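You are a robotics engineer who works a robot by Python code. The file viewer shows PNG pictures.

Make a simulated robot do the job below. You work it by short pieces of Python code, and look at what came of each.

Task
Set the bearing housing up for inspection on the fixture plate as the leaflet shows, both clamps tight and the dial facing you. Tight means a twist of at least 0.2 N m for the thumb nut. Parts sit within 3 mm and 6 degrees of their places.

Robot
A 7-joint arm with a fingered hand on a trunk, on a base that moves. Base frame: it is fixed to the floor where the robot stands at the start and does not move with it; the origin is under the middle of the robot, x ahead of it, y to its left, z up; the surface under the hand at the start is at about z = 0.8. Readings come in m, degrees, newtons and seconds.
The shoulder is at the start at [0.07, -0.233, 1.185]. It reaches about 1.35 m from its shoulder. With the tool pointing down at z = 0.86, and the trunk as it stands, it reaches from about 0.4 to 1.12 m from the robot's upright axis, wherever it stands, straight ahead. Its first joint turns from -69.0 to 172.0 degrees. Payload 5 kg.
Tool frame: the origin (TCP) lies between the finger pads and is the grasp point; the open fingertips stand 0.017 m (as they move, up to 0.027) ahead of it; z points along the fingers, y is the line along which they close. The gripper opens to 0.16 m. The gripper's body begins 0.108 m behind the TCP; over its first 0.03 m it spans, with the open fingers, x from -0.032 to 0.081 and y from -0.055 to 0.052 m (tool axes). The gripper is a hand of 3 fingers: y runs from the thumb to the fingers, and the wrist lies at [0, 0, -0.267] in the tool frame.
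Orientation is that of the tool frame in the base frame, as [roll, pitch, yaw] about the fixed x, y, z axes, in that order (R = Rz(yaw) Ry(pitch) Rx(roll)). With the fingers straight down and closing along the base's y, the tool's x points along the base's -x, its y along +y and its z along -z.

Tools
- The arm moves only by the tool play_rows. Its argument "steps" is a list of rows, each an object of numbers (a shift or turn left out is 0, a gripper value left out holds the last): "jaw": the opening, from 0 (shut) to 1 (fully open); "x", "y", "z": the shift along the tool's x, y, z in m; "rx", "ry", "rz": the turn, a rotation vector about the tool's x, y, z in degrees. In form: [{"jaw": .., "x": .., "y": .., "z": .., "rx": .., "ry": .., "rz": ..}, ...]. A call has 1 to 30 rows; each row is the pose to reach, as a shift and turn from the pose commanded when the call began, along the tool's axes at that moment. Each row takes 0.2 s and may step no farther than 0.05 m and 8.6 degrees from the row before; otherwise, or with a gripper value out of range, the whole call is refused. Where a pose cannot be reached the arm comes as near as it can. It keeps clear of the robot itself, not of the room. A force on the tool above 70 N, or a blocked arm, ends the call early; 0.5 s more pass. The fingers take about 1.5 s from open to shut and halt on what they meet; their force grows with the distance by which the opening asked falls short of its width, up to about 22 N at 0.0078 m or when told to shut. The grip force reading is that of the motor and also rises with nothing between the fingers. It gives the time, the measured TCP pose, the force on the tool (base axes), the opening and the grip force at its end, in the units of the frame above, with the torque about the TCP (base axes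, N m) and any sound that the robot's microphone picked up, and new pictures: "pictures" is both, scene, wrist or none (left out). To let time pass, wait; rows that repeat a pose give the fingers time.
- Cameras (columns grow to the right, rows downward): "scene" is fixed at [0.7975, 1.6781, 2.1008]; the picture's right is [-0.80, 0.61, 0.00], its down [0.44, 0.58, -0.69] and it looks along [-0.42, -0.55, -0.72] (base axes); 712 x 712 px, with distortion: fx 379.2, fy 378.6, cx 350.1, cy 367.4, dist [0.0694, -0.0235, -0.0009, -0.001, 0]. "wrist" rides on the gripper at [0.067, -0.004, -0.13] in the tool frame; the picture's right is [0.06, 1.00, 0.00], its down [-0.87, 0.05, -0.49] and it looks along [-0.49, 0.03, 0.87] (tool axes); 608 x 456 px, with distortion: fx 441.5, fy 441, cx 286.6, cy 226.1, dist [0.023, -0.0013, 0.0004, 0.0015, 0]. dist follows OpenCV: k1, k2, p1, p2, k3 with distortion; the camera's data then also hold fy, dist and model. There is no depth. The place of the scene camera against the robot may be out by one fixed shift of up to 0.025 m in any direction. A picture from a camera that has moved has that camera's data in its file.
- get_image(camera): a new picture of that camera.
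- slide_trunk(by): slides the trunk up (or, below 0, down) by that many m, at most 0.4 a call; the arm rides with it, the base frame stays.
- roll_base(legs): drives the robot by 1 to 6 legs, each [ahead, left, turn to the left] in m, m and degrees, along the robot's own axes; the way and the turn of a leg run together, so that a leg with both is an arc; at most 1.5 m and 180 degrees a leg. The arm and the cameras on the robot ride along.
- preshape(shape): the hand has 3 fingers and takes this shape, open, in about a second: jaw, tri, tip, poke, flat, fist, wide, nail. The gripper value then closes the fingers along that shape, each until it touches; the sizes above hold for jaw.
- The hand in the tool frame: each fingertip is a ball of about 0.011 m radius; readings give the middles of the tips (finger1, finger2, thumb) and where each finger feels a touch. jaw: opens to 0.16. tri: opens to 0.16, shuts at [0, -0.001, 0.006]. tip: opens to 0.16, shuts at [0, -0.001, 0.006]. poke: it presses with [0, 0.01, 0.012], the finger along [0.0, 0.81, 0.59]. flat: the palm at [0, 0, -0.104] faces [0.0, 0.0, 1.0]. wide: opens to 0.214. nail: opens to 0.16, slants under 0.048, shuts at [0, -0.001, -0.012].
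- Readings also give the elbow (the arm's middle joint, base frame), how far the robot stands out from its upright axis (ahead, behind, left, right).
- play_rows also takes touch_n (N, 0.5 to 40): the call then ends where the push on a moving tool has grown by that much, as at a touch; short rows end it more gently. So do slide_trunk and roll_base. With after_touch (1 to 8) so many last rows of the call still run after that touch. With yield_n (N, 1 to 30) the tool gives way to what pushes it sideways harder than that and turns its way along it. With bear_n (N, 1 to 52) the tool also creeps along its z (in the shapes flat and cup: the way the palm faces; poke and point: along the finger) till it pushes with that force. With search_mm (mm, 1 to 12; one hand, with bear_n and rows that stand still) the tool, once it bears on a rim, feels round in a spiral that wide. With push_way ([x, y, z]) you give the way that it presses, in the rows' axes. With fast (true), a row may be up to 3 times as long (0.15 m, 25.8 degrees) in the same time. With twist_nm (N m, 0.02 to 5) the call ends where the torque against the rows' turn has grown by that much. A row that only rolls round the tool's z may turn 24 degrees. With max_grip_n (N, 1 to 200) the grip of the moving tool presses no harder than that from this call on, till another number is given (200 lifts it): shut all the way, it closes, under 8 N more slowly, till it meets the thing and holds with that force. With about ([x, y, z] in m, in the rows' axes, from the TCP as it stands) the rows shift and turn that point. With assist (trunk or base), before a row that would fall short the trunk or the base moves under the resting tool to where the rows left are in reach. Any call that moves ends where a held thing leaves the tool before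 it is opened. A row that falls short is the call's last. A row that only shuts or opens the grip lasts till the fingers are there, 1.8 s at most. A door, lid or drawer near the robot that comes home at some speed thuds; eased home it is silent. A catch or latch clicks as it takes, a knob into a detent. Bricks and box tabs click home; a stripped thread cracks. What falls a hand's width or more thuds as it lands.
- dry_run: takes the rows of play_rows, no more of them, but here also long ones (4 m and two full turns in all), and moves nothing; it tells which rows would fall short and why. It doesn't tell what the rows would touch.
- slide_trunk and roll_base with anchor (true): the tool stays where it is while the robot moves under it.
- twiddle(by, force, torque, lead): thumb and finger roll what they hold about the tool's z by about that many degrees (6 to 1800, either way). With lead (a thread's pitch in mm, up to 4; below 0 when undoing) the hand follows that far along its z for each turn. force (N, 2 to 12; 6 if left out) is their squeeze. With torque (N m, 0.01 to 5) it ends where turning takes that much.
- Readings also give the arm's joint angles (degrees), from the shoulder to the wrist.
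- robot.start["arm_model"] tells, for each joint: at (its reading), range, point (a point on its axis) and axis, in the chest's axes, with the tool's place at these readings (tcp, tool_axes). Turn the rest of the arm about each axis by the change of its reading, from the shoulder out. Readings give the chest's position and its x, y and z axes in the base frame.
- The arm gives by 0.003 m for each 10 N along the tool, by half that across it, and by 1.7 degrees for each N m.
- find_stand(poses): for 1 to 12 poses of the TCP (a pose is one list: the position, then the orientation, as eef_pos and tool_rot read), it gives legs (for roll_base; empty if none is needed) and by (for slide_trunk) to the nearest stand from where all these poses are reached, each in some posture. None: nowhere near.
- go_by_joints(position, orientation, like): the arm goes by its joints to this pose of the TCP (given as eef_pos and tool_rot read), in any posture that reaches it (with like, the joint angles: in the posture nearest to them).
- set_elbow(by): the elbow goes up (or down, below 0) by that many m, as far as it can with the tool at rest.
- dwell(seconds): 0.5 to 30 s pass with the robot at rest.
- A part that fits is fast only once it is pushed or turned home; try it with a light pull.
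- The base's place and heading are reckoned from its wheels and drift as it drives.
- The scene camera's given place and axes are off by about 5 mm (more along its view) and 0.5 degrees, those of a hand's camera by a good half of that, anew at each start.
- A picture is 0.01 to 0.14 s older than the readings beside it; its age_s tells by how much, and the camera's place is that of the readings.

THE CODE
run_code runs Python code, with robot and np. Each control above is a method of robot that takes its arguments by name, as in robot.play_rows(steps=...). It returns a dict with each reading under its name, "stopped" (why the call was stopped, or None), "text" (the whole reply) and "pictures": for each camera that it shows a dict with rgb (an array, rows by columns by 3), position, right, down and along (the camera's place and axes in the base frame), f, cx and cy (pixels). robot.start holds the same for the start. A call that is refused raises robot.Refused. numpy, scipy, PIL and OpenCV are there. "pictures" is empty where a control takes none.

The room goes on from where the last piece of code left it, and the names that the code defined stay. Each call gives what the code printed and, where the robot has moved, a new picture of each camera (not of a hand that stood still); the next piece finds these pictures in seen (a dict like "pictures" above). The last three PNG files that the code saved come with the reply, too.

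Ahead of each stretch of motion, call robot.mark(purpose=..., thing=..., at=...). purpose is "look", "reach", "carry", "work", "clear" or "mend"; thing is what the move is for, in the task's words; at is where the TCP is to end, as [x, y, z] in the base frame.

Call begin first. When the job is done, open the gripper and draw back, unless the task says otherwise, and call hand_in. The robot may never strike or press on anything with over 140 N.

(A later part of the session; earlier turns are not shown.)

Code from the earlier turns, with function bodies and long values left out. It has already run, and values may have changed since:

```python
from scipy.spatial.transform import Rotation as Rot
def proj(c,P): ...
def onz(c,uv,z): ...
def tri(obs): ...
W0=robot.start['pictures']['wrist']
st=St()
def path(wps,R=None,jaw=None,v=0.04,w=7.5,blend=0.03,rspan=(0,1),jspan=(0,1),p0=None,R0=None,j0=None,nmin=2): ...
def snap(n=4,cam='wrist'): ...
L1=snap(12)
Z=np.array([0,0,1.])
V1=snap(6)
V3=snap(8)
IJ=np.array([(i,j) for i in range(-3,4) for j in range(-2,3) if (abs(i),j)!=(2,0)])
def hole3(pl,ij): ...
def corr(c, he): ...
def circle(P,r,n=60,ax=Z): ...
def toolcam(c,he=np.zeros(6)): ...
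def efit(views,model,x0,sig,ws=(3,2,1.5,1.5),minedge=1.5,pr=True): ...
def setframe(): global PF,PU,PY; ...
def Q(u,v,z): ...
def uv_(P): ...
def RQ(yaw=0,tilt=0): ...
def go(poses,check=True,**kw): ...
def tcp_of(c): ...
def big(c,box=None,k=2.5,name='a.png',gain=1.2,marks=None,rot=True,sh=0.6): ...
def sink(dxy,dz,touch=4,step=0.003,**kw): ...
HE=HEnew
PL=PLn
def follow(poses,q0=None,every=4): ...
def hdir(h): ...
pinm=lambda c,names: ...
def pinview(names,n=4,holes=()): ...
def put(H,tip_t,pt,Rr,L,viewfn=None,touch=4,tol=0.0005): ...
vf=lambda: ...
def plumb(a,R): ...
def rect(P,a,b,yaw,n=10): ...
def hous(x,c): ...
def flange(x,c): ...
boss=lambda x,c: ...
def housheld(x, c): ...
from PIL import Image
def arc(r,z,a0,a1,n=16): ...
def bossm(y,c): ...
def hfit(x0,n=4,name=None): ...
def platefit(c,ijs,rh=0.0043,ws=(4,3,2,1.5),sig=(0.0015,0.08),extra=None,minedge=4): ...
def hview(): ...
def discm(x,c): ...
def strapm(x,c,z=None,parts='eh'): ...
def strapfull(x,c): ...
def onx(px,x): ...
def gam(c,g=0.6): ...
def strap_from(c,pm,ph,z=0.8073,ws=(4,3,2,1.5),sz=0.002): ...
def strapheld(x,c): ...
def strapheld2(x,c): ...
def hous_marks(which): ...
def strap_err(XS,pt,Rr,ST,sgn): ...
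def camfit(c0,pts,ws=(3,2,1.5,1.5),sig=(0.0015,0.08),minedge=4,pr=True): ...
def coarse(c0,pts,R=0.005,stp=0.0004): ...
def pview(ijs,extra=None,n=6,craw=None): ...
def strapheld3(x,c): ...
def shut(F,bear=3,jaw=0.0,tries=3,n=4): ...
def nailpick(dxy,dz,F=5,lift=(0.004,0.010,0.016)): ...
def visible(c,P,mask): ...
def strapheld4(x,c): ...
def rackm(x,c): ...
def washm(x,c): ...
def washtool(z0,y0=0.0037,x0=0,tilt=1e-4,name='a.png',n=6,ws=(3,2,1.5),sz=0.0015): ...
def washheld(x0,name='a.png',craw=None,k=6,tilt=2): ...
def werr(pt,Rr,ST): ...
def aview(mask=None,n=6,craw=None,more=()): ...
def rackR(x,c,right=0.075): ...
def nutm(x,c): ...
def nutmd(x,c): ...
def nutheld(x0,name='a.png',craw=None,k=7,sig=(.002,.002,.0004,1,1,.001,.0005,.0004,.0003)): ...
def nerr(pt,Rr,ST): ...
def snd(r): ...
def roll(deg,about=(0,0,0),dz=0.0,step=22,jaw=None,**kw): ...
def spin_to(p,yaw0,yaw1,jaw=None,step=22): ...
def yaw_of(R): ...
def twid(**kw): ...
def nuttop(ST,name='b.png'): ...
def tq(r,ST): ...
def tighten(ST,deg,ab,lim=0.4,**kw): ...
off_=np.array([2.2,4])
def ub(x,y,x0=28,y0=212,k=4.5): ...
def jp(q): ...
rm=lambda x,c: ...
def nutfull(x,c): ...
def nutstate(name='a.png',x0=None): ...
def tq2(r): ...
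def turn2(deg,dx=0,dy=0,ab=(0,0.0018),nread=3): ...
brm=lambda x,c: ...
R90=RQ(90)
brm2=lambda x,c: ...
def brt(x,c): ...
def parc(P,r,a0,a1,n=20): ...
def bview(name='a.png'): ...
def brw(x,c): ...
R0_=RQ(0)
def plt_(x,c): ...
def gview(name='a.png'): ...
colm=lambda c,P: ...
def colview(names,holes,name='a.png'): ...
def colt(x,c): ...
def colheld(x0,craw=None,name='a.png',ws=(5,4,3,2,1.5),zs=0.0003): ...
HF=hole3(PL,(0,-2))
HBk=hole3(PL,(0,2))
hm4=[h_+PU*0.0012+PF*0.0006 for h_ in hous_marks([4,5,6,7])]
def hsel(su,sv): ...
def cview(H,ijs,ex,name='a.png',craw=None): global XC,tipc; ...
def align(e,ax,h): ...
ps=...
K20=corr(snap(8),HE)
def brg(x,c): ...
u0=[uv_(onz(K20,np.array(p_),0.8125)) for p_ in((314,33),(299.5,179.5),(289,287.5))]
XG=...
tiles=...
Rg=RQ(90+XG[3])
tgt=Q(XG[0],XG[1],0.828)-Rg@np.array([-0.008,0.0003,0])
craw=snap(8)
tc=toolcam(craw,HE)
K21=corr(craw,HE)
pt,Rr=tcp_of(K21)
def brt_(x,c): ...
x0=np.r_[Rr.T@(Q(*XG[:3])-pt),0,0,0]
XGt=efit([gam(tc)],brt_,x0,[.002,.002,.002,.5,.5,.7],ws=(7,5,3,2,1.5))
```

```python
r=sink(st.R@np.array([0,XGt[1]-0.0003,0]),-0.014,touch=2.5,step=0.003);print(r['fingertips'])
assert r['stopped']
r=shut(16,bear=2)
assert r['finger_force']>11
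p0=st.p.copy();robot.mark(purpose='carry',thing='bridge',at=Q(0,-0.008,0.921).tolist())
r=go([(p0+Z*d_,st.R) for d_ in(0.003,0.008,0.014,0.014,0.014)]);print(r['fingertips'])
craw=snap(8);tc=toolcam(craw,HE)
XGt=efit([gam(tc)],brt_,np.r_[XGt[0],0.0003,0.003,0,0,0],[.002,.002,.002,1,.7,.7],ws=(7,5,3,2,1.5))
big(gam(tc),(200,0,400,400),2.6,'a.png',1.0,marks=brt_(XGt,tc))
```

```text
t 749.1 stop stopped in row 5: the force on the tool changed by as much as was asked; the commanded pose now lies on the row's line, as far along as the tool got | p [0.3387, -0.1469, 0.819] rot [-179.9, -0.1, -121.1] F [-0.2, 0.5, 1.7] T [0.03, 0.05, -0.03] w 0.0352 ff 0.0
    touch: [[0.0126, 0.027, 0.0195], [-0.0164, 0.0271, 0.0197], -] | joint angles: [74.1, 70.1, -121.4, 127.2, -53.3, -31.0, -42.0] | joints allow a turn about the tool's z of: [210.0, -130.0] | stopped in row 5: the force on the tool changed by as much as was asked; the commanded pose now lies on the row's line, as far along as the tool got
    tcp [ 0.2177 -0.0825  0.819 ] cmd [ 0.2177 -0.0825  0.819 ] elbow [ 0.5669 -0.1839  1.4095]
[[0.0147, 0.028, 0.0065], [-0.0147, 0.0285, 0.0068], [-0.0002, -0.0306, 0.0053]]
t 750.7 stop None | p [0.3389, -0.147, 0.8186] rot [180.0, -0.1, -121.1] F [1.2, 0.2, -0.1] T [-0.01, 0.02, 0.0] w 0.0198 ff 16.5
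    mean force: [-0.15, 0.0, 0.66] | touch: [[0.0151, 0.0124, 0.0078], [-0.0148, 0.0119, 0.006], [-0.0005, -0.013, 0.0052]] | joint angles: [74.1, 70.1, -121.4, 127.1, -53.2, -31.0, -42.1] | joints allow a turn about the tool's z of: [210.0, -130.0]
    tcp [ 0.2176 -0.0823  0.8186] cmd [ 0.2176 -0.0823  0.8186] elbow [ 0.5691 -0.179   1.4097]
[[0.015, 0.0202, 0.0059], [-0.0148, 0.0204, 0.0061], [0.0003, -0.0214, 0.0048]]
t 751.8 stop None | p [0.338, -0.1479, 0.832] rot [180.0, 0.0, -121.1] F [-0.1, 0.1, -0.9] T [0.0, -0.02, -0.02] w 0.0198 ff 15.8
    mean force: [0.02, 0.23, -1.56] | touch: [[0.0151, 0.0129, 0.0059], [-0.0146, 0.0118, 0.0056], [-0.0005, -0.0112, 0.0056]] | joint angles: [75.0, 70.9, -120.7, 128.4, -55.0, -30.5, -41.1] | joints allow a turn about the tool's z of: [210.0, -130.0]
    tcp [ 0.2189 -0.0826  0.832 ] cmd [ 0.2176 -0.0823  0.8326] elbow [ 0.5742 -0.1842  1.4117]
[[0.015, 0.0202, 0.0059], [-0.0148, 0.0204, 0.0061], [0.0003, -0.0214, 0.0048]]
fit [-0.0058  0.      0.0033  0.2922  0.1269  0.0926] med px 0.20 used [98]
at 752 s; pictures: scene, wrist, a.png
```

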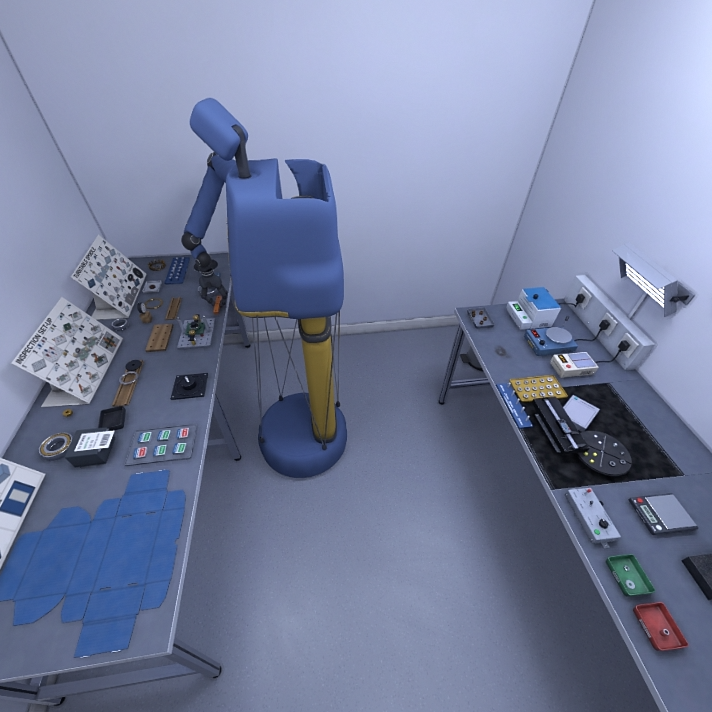

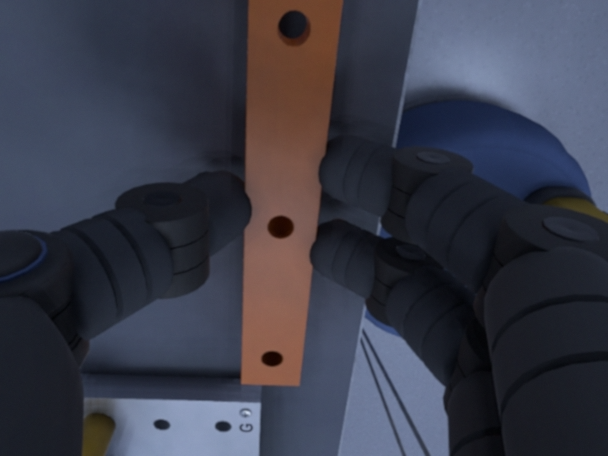

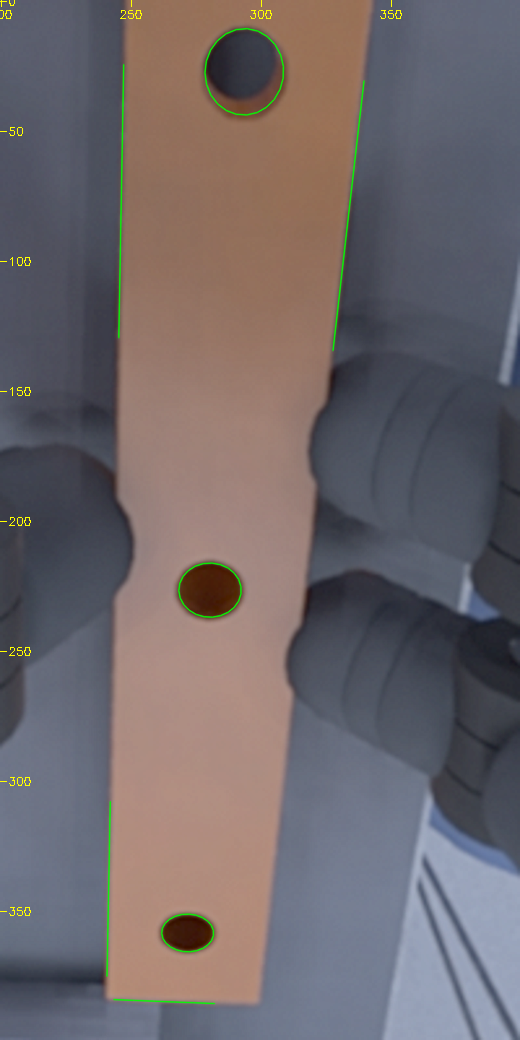

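```python
st.p,st.R=tcp_of(corr(craw,HE))
gb=np.array([XGt[0],XGt[1],XGt[2]+0.016])
Mg=Rot.from_rotvec(XGt[3:6],degrees=True).as_matrix()
Rb=R0_@Mg.T
tgt=Q(0,0,0.9143+0.010)-Rb@gb
ps=path([np.r_[st.p[:2],0.90],Q(0.14,-0.03,0.965),np.r_[tgt[:2],0.965],tgt],Rb,blend=0.045,v=0.03,rspan=(0.2,0.8))
follow(ps)
r=go(ps);print(r['fingertips'])
craw=snap(8);tc=toolcam(craw,HE)
XGt=efit([gam(tc)],brt_,XGt,[.002,.002,.002,1,.7,.7],ws=(4,3,2,1.5))
c0=corr(craw,HE)
big(gam(c0),None,1.8,'a.png',1.1,marks=[circle(hole3(PL,ij),0.0041,20) for ij in IJ]+hm4+[circle(H_+Z*0.102,0.0035,20) for H_ in(HF,HBk)])
```

```text
0 [  75.   71. -120.  128.  -55.  -29.  -41.] err 0.0 [ 0.5764 -0.1904  1.4165]
4 [  81.   73. -118.  133.  -63.  -27.  -35.] err 0.0 [ 0.5809 -0.1952  1.438 ]
8 [  84.   68. -116.  135.  -69.  -23.    4.] err 0.0 [ 0.5604 -0.1485  1.448 ]
12 [  86.   60. -113.  136.  -72.  -20.   42.] err 0.0 [ 0.5222 -0.0844  1.4523]
16 [  85.   51. -112.  136.  -73.  -20.   80.] err 0.0 [ 0.4676 -0.0183  1.4442]
20 [  84.   44. -112.  134.  -74.  -21.   87.] err 0.0 [0.4119 0.0308 1.4279]
21 [  83.   44. -112.  133.  -73.  -22.   86.] err 0.0 [0.4108 0.0311 1.4236]
t 756.6 stop None | p [0.5152, 0.003, 0.943] rot [179.7, -0.1, 149.4] F [0.5, 0.7, -0.2] T [0.01, -0.01, 0.0] w 0.0198 ff 16.0
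    touch: [[0.015, 0.0114, 0.0061], [-0.0145, 0.0125, 0.0061], [-0.0002, -0.0123, 0.0051]] | joint angles: [86.1, 42.5, -115.3, 134.1, -71.0, -21.3, 87.8] | joints allow a turn about the tool's z of: [80.0, -260.0]
    tcp [-0.0012 -0.0069  0.943 ] cmd [ 0.0001 -0.0059  0.9436] elbow [0.3999 0.0436 1.4392]
[[0.015, 0.0202, 0.0059], [-0.0148, 0.0204, 0.0061], [0.0003, -0.0214, 0.0048]]
fit [-0.006   0.0001  0.0034  0.8176  0.3254  0.0596] med px 0.31 used [101]
at 757 s; pictures: scene, wrist, a.png
```

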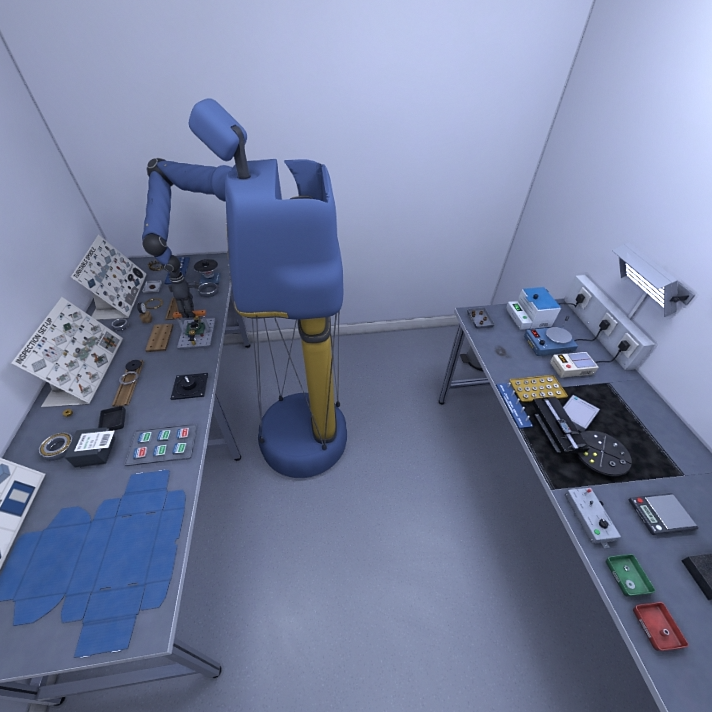

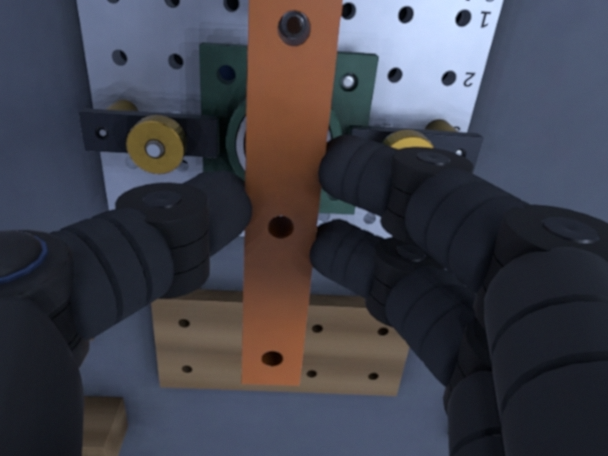

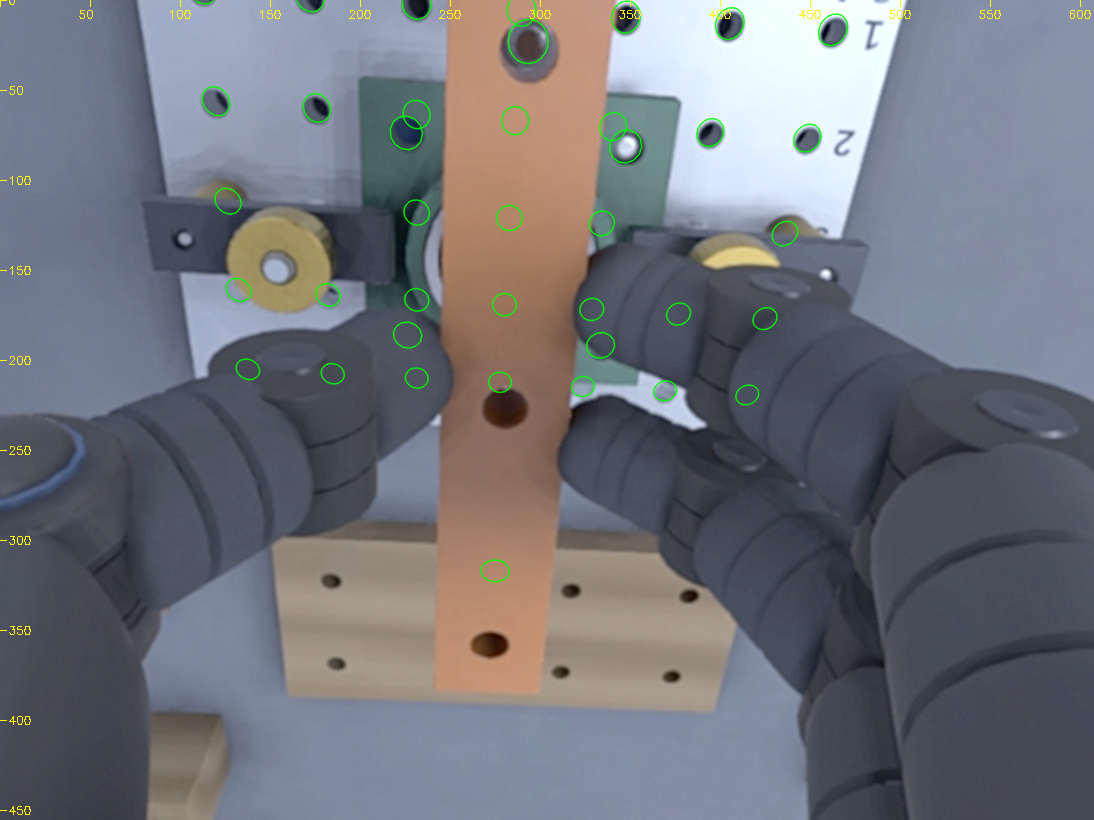

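```python
IJG=[(3,-1),(2,-1),(-2,-1),(-3,-1),(-2,-2),(-3,-2)];EXG=[hsel(1,-1),hsel(-1,-1)]
def gbview(craw=None,name='a.png'):
    global XGt
    craw=snap(8) if craw is None else craw
    d,pt,Rr=pview(IJG,extra=EXG,craw=craw);tc=toolcam(craw,HE)
    XGt=efit([gam(tc)],brt_,XGt,[.001,.001,.001,.5,.5,.5],ws=(3,2,1.5))
    M=Rr@Rot.from_rotvec(XGt[3:6],degrees=True).as_matrix();c_=pt+Rr@XGt[:3]
    ef=c_+M@[0.06,0,0.016]-(HF+Z*0.102);eb=c_+M@[-0.06,0,0.016]-(HBk+Z*0.102)
    print('front',np.round([ef@PU,ef@PF,ef[2]],4),'back',np.round([eb@PU,eb@PF,eb[2]],4),'roll deg',np.degrees(M[2,1]))
    big(gam(d),(260,0,330,60),14,name,1.2,marks=[circle(HF+Z*0.102,0.0028,30),circle(c_+M@[0.06,0,0.016],0.004,30),circle(c_+M@[0.06,0,0.0],0.004,30)]);return d,pt,Rr,ef,eb,M,c_
d,pt,Rr,ef,eb,M,c_=gbview(craw)
```

```text
fit [ 0.0001  0.0025 -0.0005 -0.6215 -0.0788 -0.102 ] med px 0.33 used [143]
tcp [ 0.002  -0.0065  0.9422] cmd [ 0.0001 -0.0059  0.9436] meas [-0.0012 -0.0069  0.943 ]
fit [-0.006   0.0001  0.0034  0.8907  0.3305  0.0596] med px 0.31 used [101]
front [ 0.0019 -0.0007  0.0094] back [ 0.0019 -0.0007  0.0076] roll deg -0.11376293231399802
at 757 s; pictures: a.png
```

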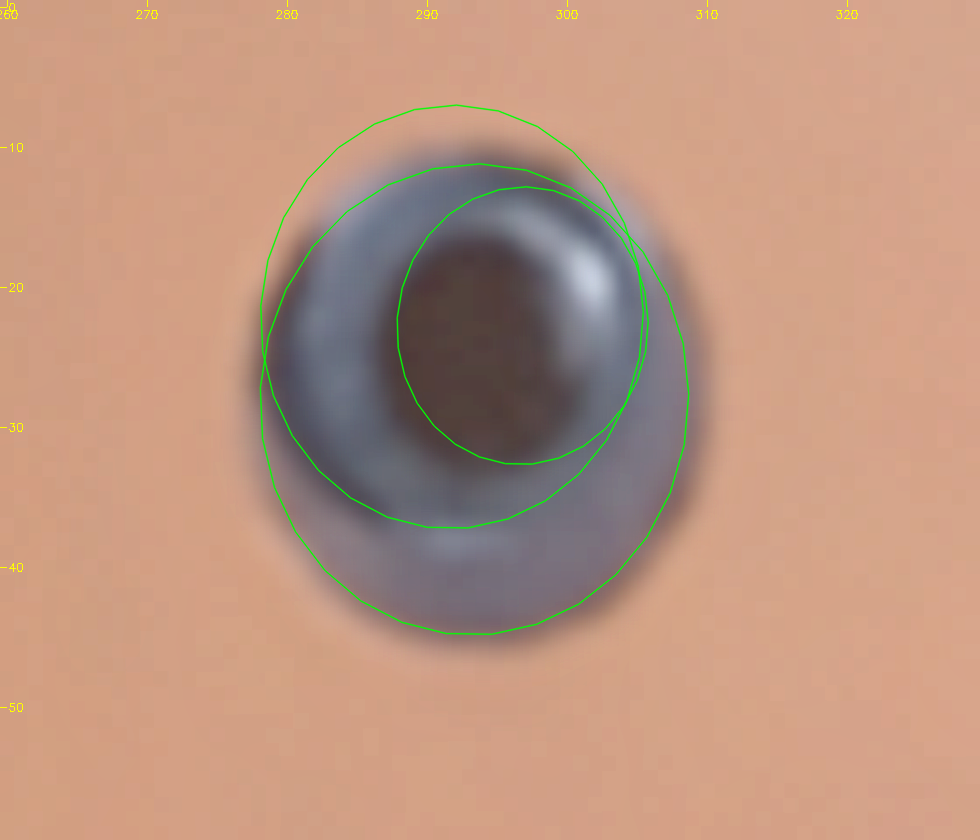

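```python
robot.mark(purpose='work',thing='bridge',at=Q(0,-0.006,0.9218).tolist())
dR_=Rot.from_rotvec(PU*np.radians(0.6)).as_matrix();Rn=dR_@st.R
pn=st.p-PU*0.0012+PF*0.0012-Z*0.0055+(st.R-Rn)@gb
r=go([(st.p+(pn-st.p)*[1,1,0.5],Rn),(pn,Rn)])
d,pt,Rr,ef,eb,M,c_=gbview()
```

```text
t 757.3 stop None | p [0.5163, 0.0014, 0.9377] rot [179.7, 0.5, 149.4] F [0.7, 0.1, -1.2] T [0.0, 0.03, 0.01] w 0.0198 ff 15.6
    touch: [[0.0144, 0.013, 0.0058], [-0.0161, 0.012, 0.0056], [0.0006, -0.0123, 0.0052]] | joint angles: [85.5, 42.4, -115.5, 133.9, -70.8, -22.5, 87.6] | joints allow a turn about the tool's z of: [80.0, -260.0]
    tcp [-0.0004 -0.0051  0.9377] cmd [-0.0011 -0.0049  0.938 ] elbow [0.3989 0.0428 1.4369]
fit [-0.0002  0.0032  0.0019 -0.5869 -0.0375 -0.1191] med px 0.28 used [138]
tcp [ 0.001  -0.0049  0.937 ] cmd [-0.0011 -0.0049  0.938 ] meas [-0.0004 -0.0051  0.9377]
fit [-0.0058  0.0001  0.0031  0.9739  0.3761  0.0777] med px 0.27 used [97]
front [0.0009 0.0008 0.0039] back [0.001  0.0008 0.0035] roll deg -0.20542992315508377
at 757 s; pictures: scene, wrist, a.png
```

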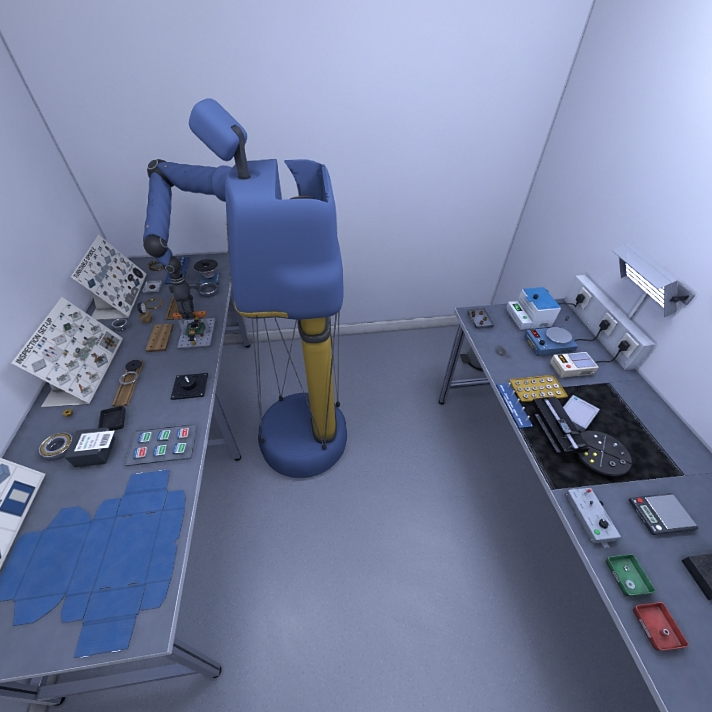

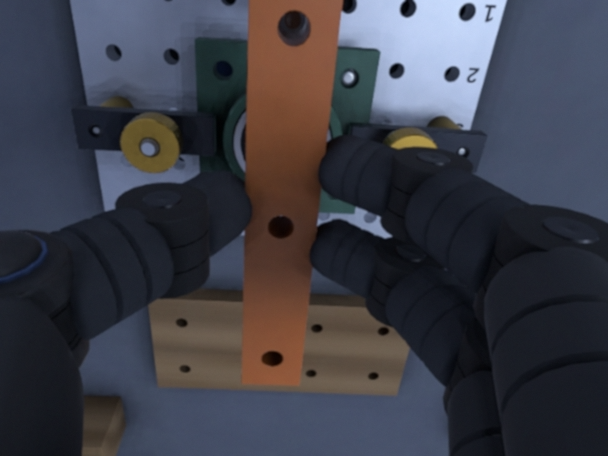

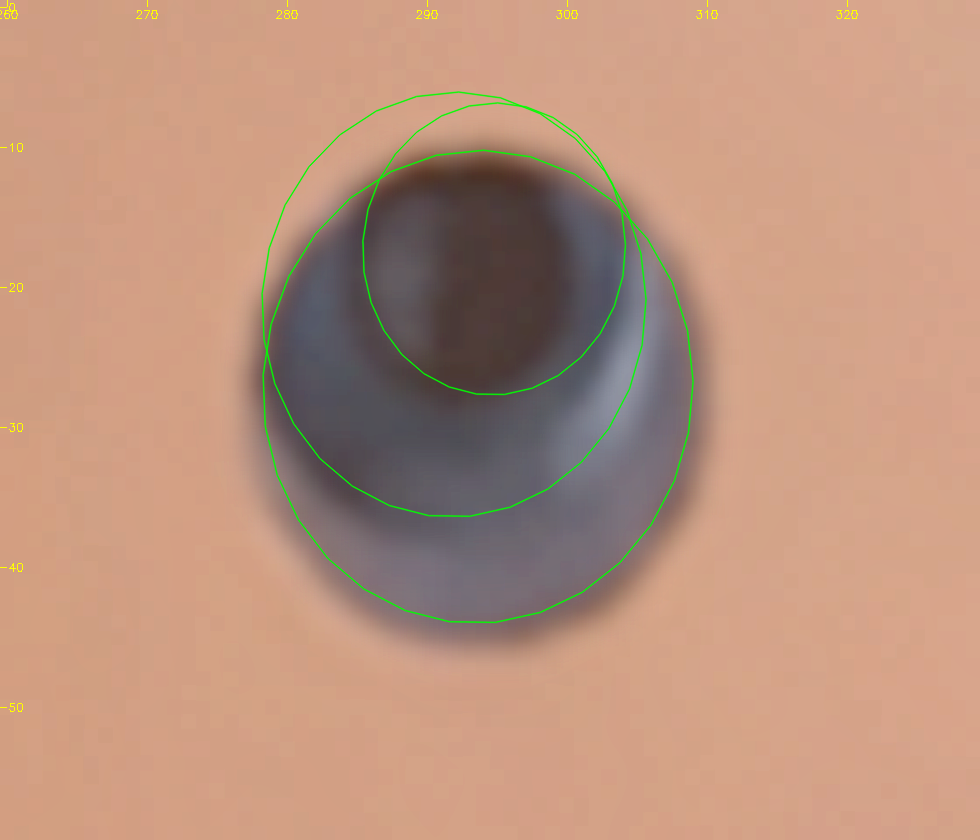

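```python
r=sink(-PU*0.0002-PF*0.0003,-0.019,touch=4.5,step=0.002)
d,pt,Rr,ef,eb,M,c_=gbview()
```

```text
t 759.8 stop stopped in row 10: the force on the tool changed by as much as was asked; the commanded pose now lies on the row's line, as far along as the tool got | p [0.5171, 0.0008, 0.9224] rot [179.7, 0.5, 149.4] F [-0.5, 0.6, 0.5] T [0.02, 0.01, 0.03] w 0.0199 ff 15.5
    touch: [[0.0146, 0.0119, 0.0059], [-0.015, 0.0121, 0.0063], [0.0003, -0.0122, 0.0039]] | joint angles: [83.8, 42.4, -115.5, 132.6, -70.1, -23.8, 86.2] | joints allow a turn about the tool's z of: [80.0, -260.0] | stopped in row 10: the force on the tool changed by as much as was asked; the commanded pose now lies on the row's line, as far along as the tool got
    tcp [-0.0003 -0.0041  0.9224] cmd [-0.0003 -0.0041  0.9224] elbow [0.3969 0.0388 1.4246]
fit [-0.0005  0.0025 -0.0006 -0.663  -0.0914  0.0041] med px 0.24 used [135]
tcp [ 0.0009 -0.004   0.9216] cmd [-0.0003 -0.0041  0.9224] meas [-0.0003 -0.0041  0.9224]
fit [-0.0065  0.0002  0.0042  1.169   0.3689  0.0835] med px 0.25 used [97]
front [ 0.0006  0.0025 -0.0127] back [ 0.0007  0.0025 -0.013 ] roll deg -0.35561751975
at 760 s; pictures: scene, wrist, a.png
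```

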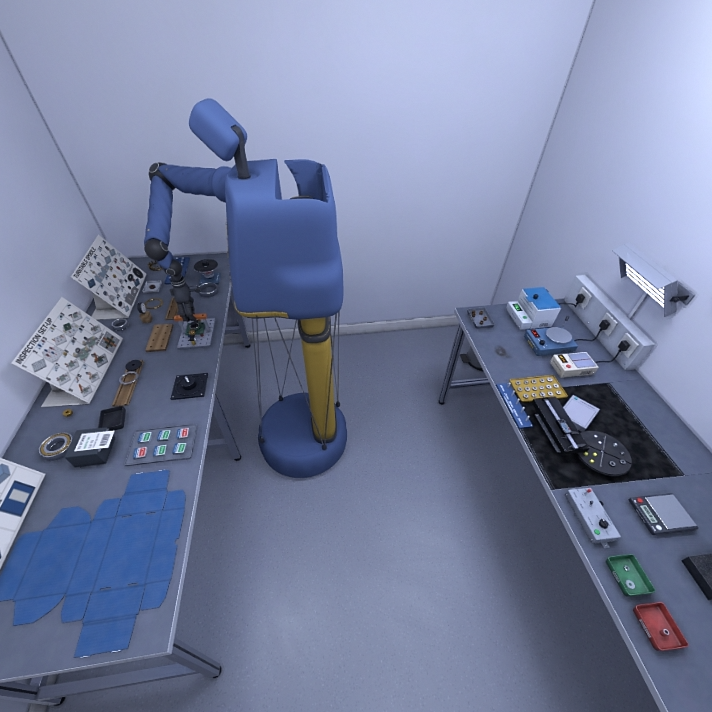

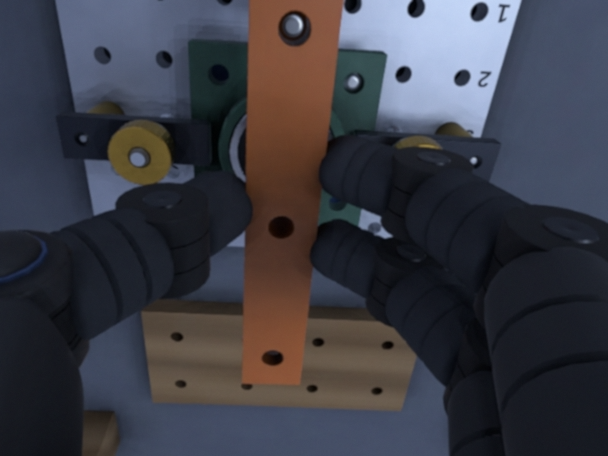

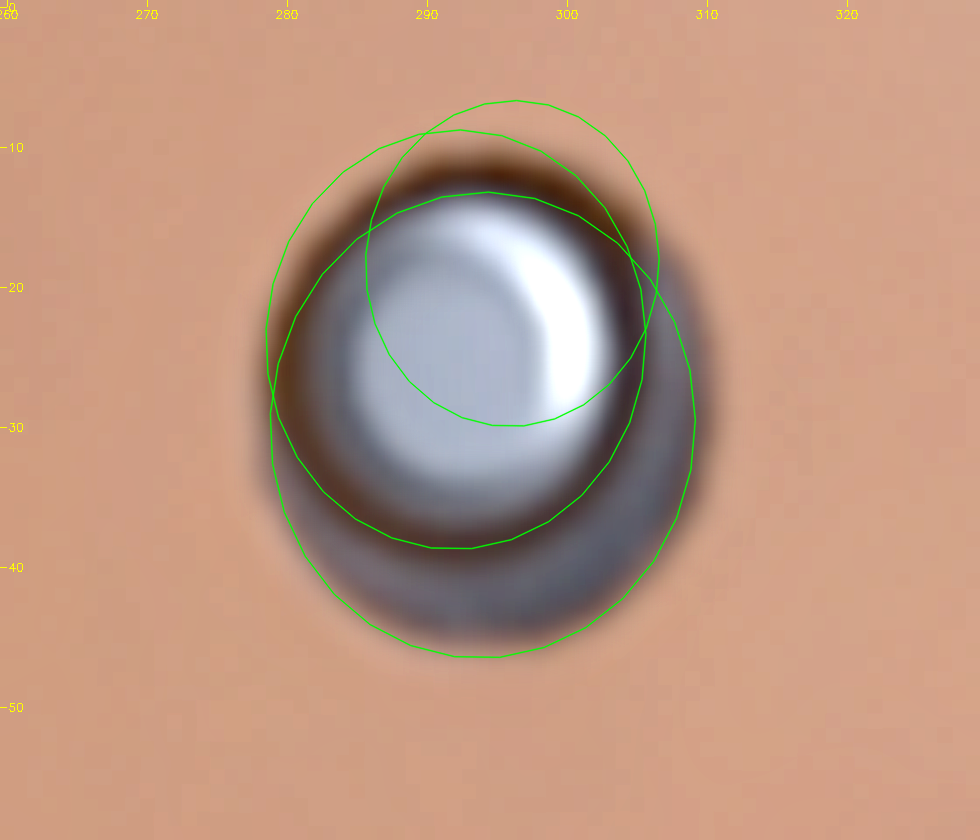

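```python
robot.mark(purpose='clear',thing='bridge',at=Q(0,-0.004,0.96).tolist())
r=go([(st.p,st.R,0.26)],check=False)
crawB=snap(8);dB,ptB,RrB,ef,eb,M,c_=gbview(crawB,'c.png')
big(L1,(170,30,420,160),4.5,'b.png',1.0);Image.open('b.png').rotate(180).save('b.png')
sc=snap(12,'scene');px_=proj(sc,Q(0.13,0.29,0.85))+off_
big(sc,(int(px_[0])-22,int(px_[1])-22,int(px_[0])+22,int(px_[1])+22),12,'a1.png',1.3)
big(W0,(70,0,200,80),6.6,'a2.png',1.2)
A1=Image.open('a1.png');A2=Image.open('a2.png');im_=Image.new('RGB',(A1.width+A2.width,max(A1.height,A2.height)));im_.paste(A1,(0,0));im_.paste(A2,(A1.width,0));im_.save('a.png')
for nm in ['V1','V2','V3','V4','V5','V6','V7','K1','K2','K3','K4','K5','K6','K7','K8','K9','K10','K11','K12','K13','K15','K17','K19','A','A2','A3','B1','N0','N1','W1']:
    c_=globals().get(nm)
    if isinstance(c_,dict) and 'rgb' in c_:
        q_=proj(c_,Q(0.13,0.29,0.87));dep=(Q(0.13,0.29,0.87)-c_['position'])@c_['along']
        if dep>0 and -20<q_[0]<628 and -20<q_[1]<476: print(nm,q_,dep)
```

```text
t 761.0 stop None | p [0.5172, 0.0009, 0.9223] rot [179.7, 0.6, 149.4] F [1.0, 0.0, 0.0] T [0.01, -0.01, 0.0] w 0.0411 ff 0.1
    mean force: [-0.3, 0.16, 0.11] | joint angles: [83.8, 42.3, -115.5, 132.5, -70.1, -23.9, 86.2] | joints allow a turn about the tool's z of: [80.0, -260.0]
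    tcp [-0.0004 -0.0041  0.9223] cmd [-0.0003 -0.0041  0.9224] elbow [0.3969 0.0388 1.4246]
fit [-0.0007  0.0026 -0.0005 -0.725  -0.1408  0.0011] med px 0.25 used [136]
tcp [ 0.0007 -0.0039  0.9213] cmd [-0.0003 -0.0041  0.9224] meas [-0.0004 -0.0041  0.9223]
fit [-0.0056 -0.0001  0.0043  1.2168  0.3117  0.1061] med px 0.28 used [98]
front [ 0.0008  0.0017 -0.0132] back [ 0.0009  0.0017 -0.0134] roll deg -0.3990373666695265
V1 [419.4909 359.0375] 0.5312343443122247
V2 [136.6023 307.9337] 1.9955515742064347
V3 [409.7455 421.7679] 0.54460051850084
V4 [294.0443 452.9117] 0.48418858084864946
V5 [296.2229 452.293 ] 0.4831319602676106
V6 [170.4933 430.2937] 0.3989055282759792
V7 [170.3461 429.2672] 0.39920590428791236
B1 [144.2674 448.6902] 0.217920351903808
at 761 s; pictures: scene, wrist, a1.png, a2.png, a.png
```

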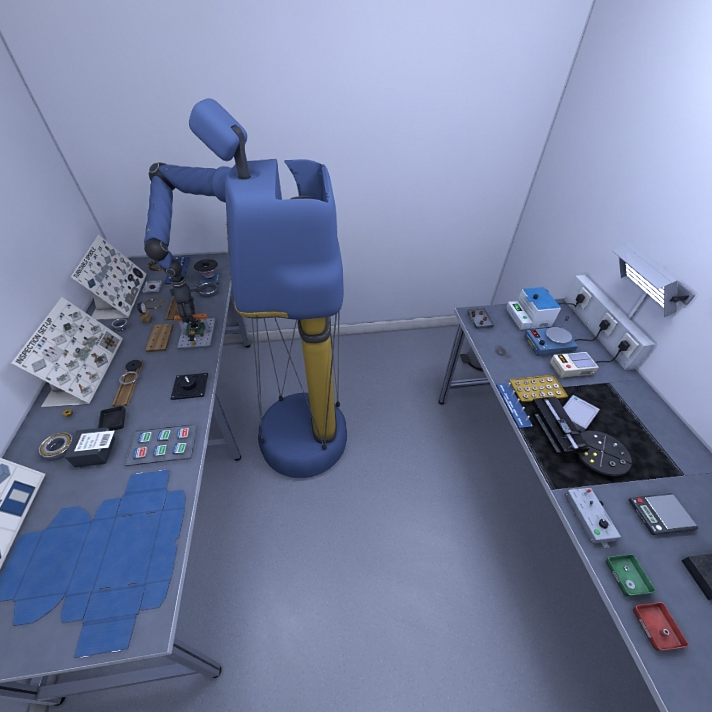

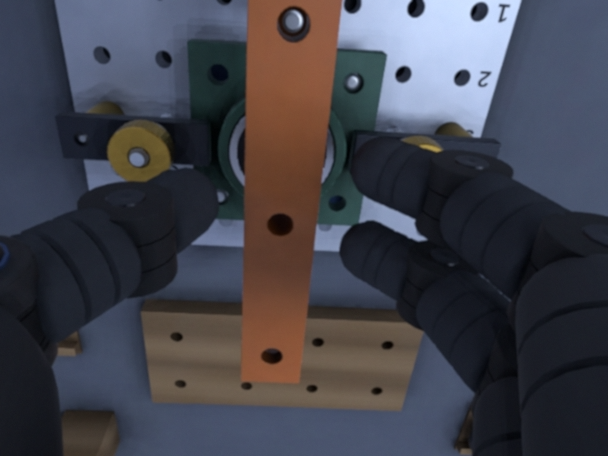

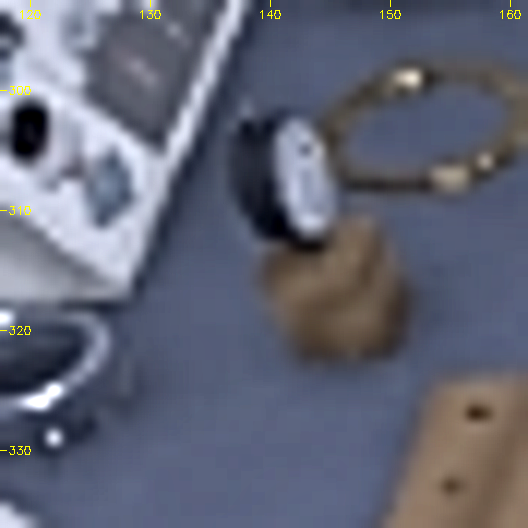

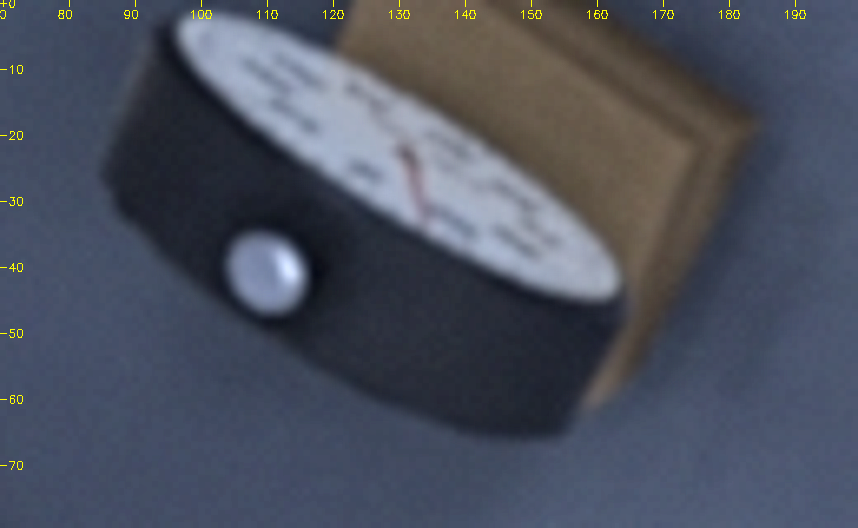

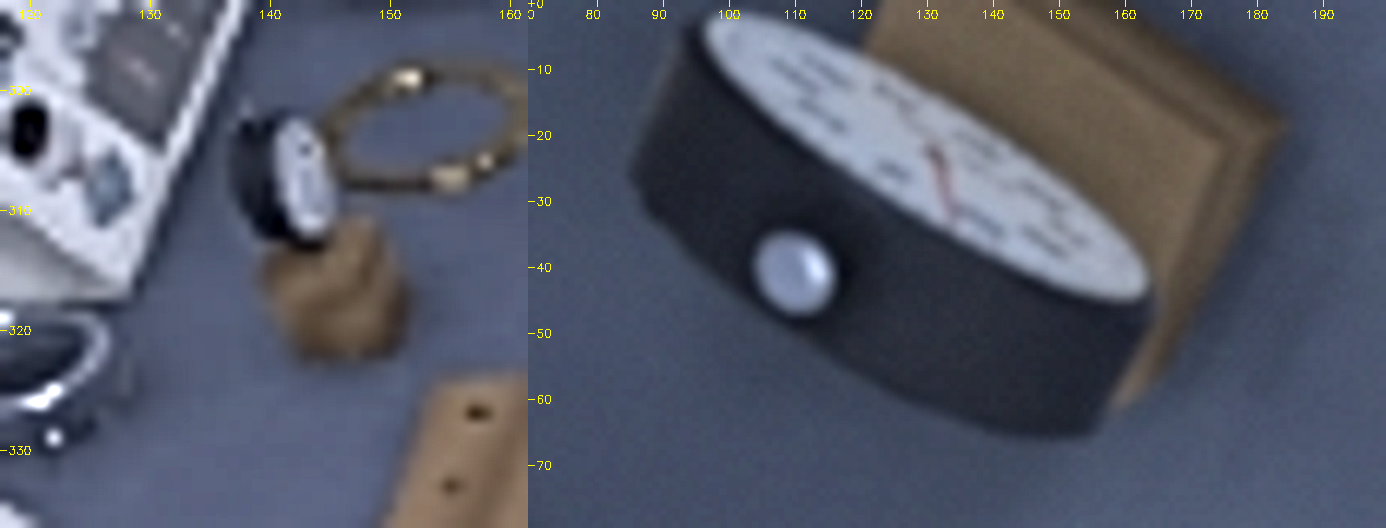

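```python
big(L1,(170,30,420,160),4.5,'b.png',1.0);Image.open('b.png').rotate(180).save('b.png')
tl_=[]
for c_ in(V1,V3):
    q_=proj(c_,Q(0.13,0.29,0.86));x_,y_=int(q_[0]),int(q_[1]);y_=min(y_,456-60)
    big(c_,(x_-55,y_-60,x_+55,y_+60),6,'t.png',1.3);tl_.append(Image.open('t.png').rotate(180).copy())
im_=Image.new('RGB',(1320,720));im_.paste(tl_[0],(0,0));im_.paste(tl_[1],(660,0));im_.save('a.png')
import os;os.remove('t.png')
cap=tri([(corr(W0,HE),np.array([110.,40.5])),(sc,np.array([138.,301.5])-off_)]);print(uv_(cap[0]),cap[1])
```

```text
[0.136  0.2722 0.9293] [array([ 0. , -0.3]), array([-0.,  0.])]
at 761 s; pictures: b.png, a.png
```

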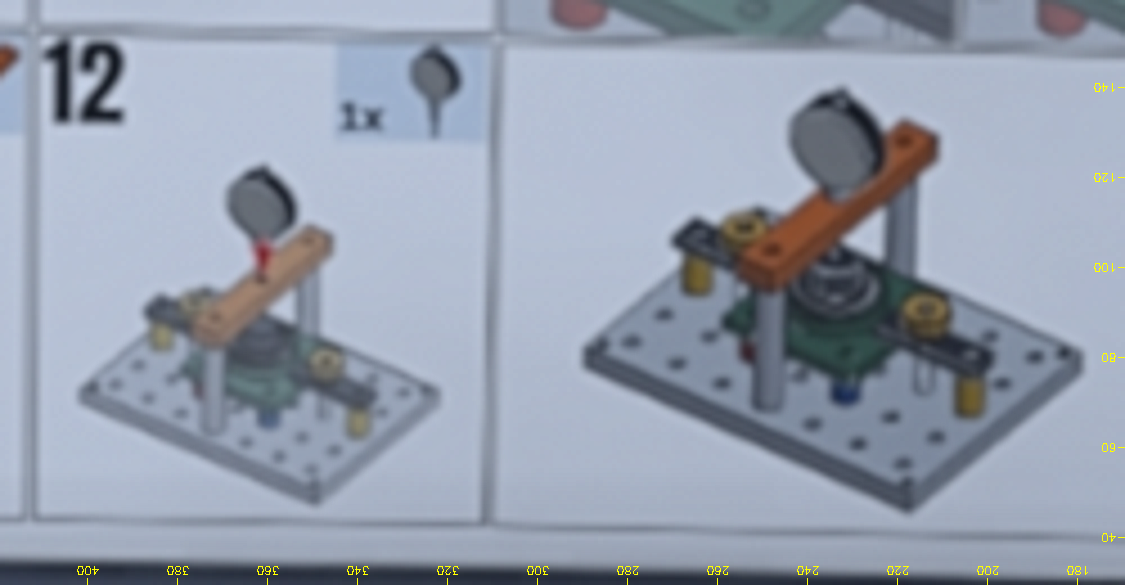

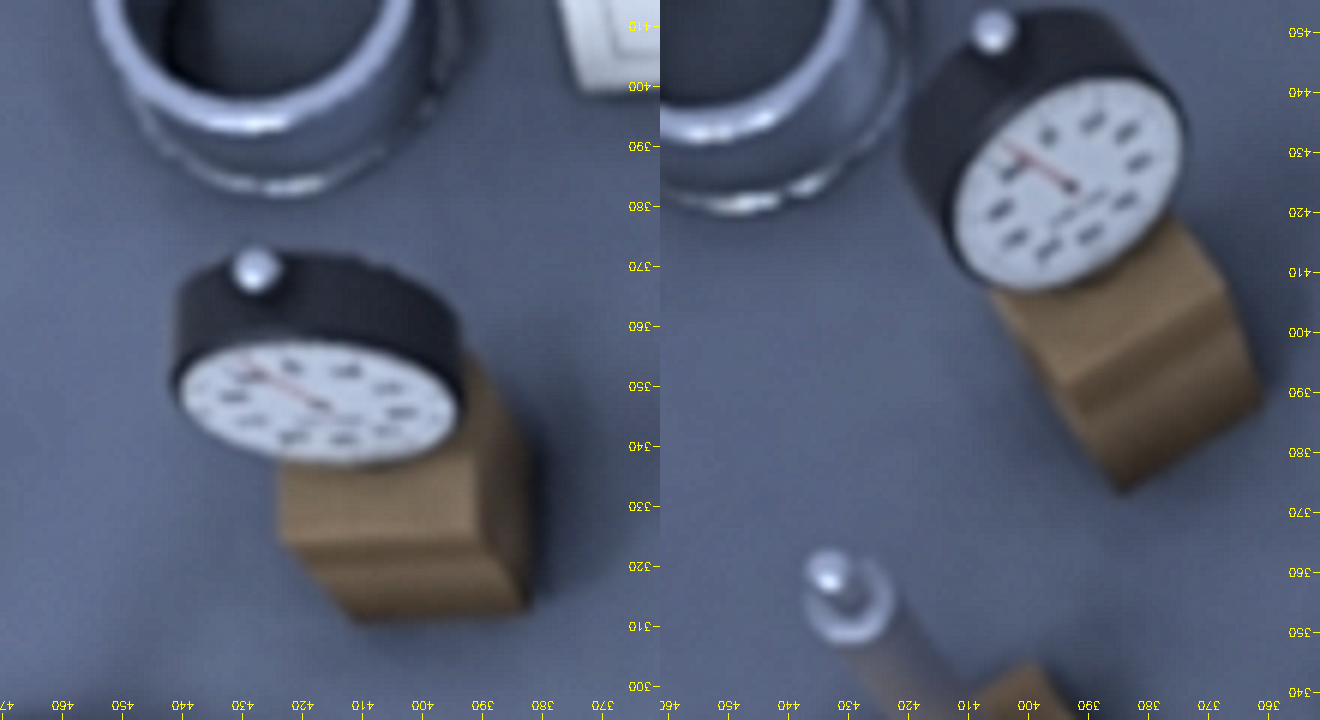

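```python
def dialw(x,c):
    # x: u,v,z of the body's centre, yaw, face radius, half thickness, cap height
    n_=-PF*np.cos(np.radians(x[3]))+PU*np.sin(np.radians(x[3]));P=Q(*x[:3])
    return [circle(P+n_*x[5],x[4],48,n_)]
vs=[corr(c_,HE) for c_ in(V1,V3,W0)]
capx=[(vs[0],np.array([428.,369.5])),(vs[1],np.array([406.,450.])),(vs[2],np.array([110.,40.5]))]
for pr_ in[(0,1),(0,2),(1,2),(0,1,2)]:
    t_=tri([capx[i] for i in pr_]);print(pr_,uv_(t_[0]),t_[1])
fc=[(vs[0],np.array([417.,347.])),(vs[1],np.array([393.,424.5])),(vs[2],np.array([130.,23.]))]
for pr_ in[(0,1),(0,2),(1,2),(0,1,2)]:
    t_=tri([fc[i] for i in pr_]);print(pr_,uv_(t_[0]),t_[1])
for nm in('V1','V3','W0'):print(nm,uv_(globals()[nm]['position']))
```

```text
(0, 1) [0.142  0.2655 0.9297] [array([-0.1, -0.1]), array([0.1, 0.1])]
(0, 2) [0.1381 0.2743 0.9174] [array([-0.4,  1.6]), array([ 2. , -1.5])]
(1, 2) [0.1423 0.2778 0.9133] [array([ 1.4, -1.7]), array([-3.8, -1.5])]
(0, 1, 2) [0.14   0.2729 0.9204] [array([-1.2,  1.9]), array([ 2.7, -1.6]), array([-1.5, -4.7])]
(0, 1) [0.1426 0.2568 0.8959] [array([-0., -0.]), array([0., 0.])]
(0, 2) [0.1389 0.2653 0.8829] [array([-0.5,  1.7]), array([ 2.2, -1.5])]
(1, 2) [0.1429 0.2687 0.8788] [array([ 1.2, -1.4]), array([-3. , -1.3])]
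(0, 1, 2) [0.1408 0.2641 0.886 ] [array([-1.2,  1.9]), array([ 2.4, -1.4]), array([-0.7, -4.3])]
V1 [0.2909 0.0304 1.3594]
V3 [ 0.0765 -0.0774  1.3588]
W0 [0.0629 0.1783 1.2433]
at 761 s; pictures: none, as the robot has not moved
```

```python
st.p,st.R=ptB.copy(),tcp_of(corr(crawB,HE))[1];st.thing='dial'
Rd=RQ(90,22)
DG=Q(0.139,0.274,0.894)
robot.mark(purpose='reach',thing='dial',at=(DG-Rd@[0,0,0.006]).tolist())
hov=DG-Rd@np.array([0,0,0.072])
ps=path([np.r_[st.p[:2],0.975],Q(0.15,0.24,0.99),hov],Rd,jaw=0.3,blend=0.035,rspan=(0.15,0.9))
follow(ps)
r=go(ps)
K22=corr(snap(10),HE);big(gam(K22),None,1.8,'a.png',1.2,marks=[Q(0.139,0.274,0.92),Q(0.139,0.274,0.886)])
```

```text
0 [  84.   43. -115.  133.  -70.  -23.   86.] err 0.0 [0.4051 0.0367 1.4296]
4 [  89.   49. -113.  132.  -69.  -18.   66.] err 0.0 [ 0.4521 -0.0008  1.4681]
8 [  90.   58. -112.  124.  -60.  -11.   19.] err 0.0 [ 0.5078 -0.0635  1.4748]
12 [  91.   60. -113.  111.  -54.    3.  -23.] err 0.0 [ 0.5209 -0.0812  1.4819]
16 [  91.   56. -115.   96.  -52.   15.  -50.] err 0.0 [ 0.4971 -0.0498  1.4791]
17 [  91.   56. -115.   94.  -52.   16.  -51.] err 0.0 [ 0.4937 -0.0456  1.4767]
t 765.1 stop None | p [0.6715, -0.2798, 0.9637] rot [179.8, 22.1, -120.7] F [-0.5, -1.0, -0.1] T [0.02, -0.01, 0.02] w 0.046 ff 0.1
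    joint angles: [90.2, 56.3, -113.3, 96.1, -53.1, 14.6, -50.0] | joints allow a turn about the tool's z of: [230.0, -130.0]
    tcp [0.1627 0.2716 0.9637] cmd [0.166  0.274  0.9608] elbow [ 0.4964 -0.0479  1.4754]
at 765 s; pictures: scene, wrist, a.png
```

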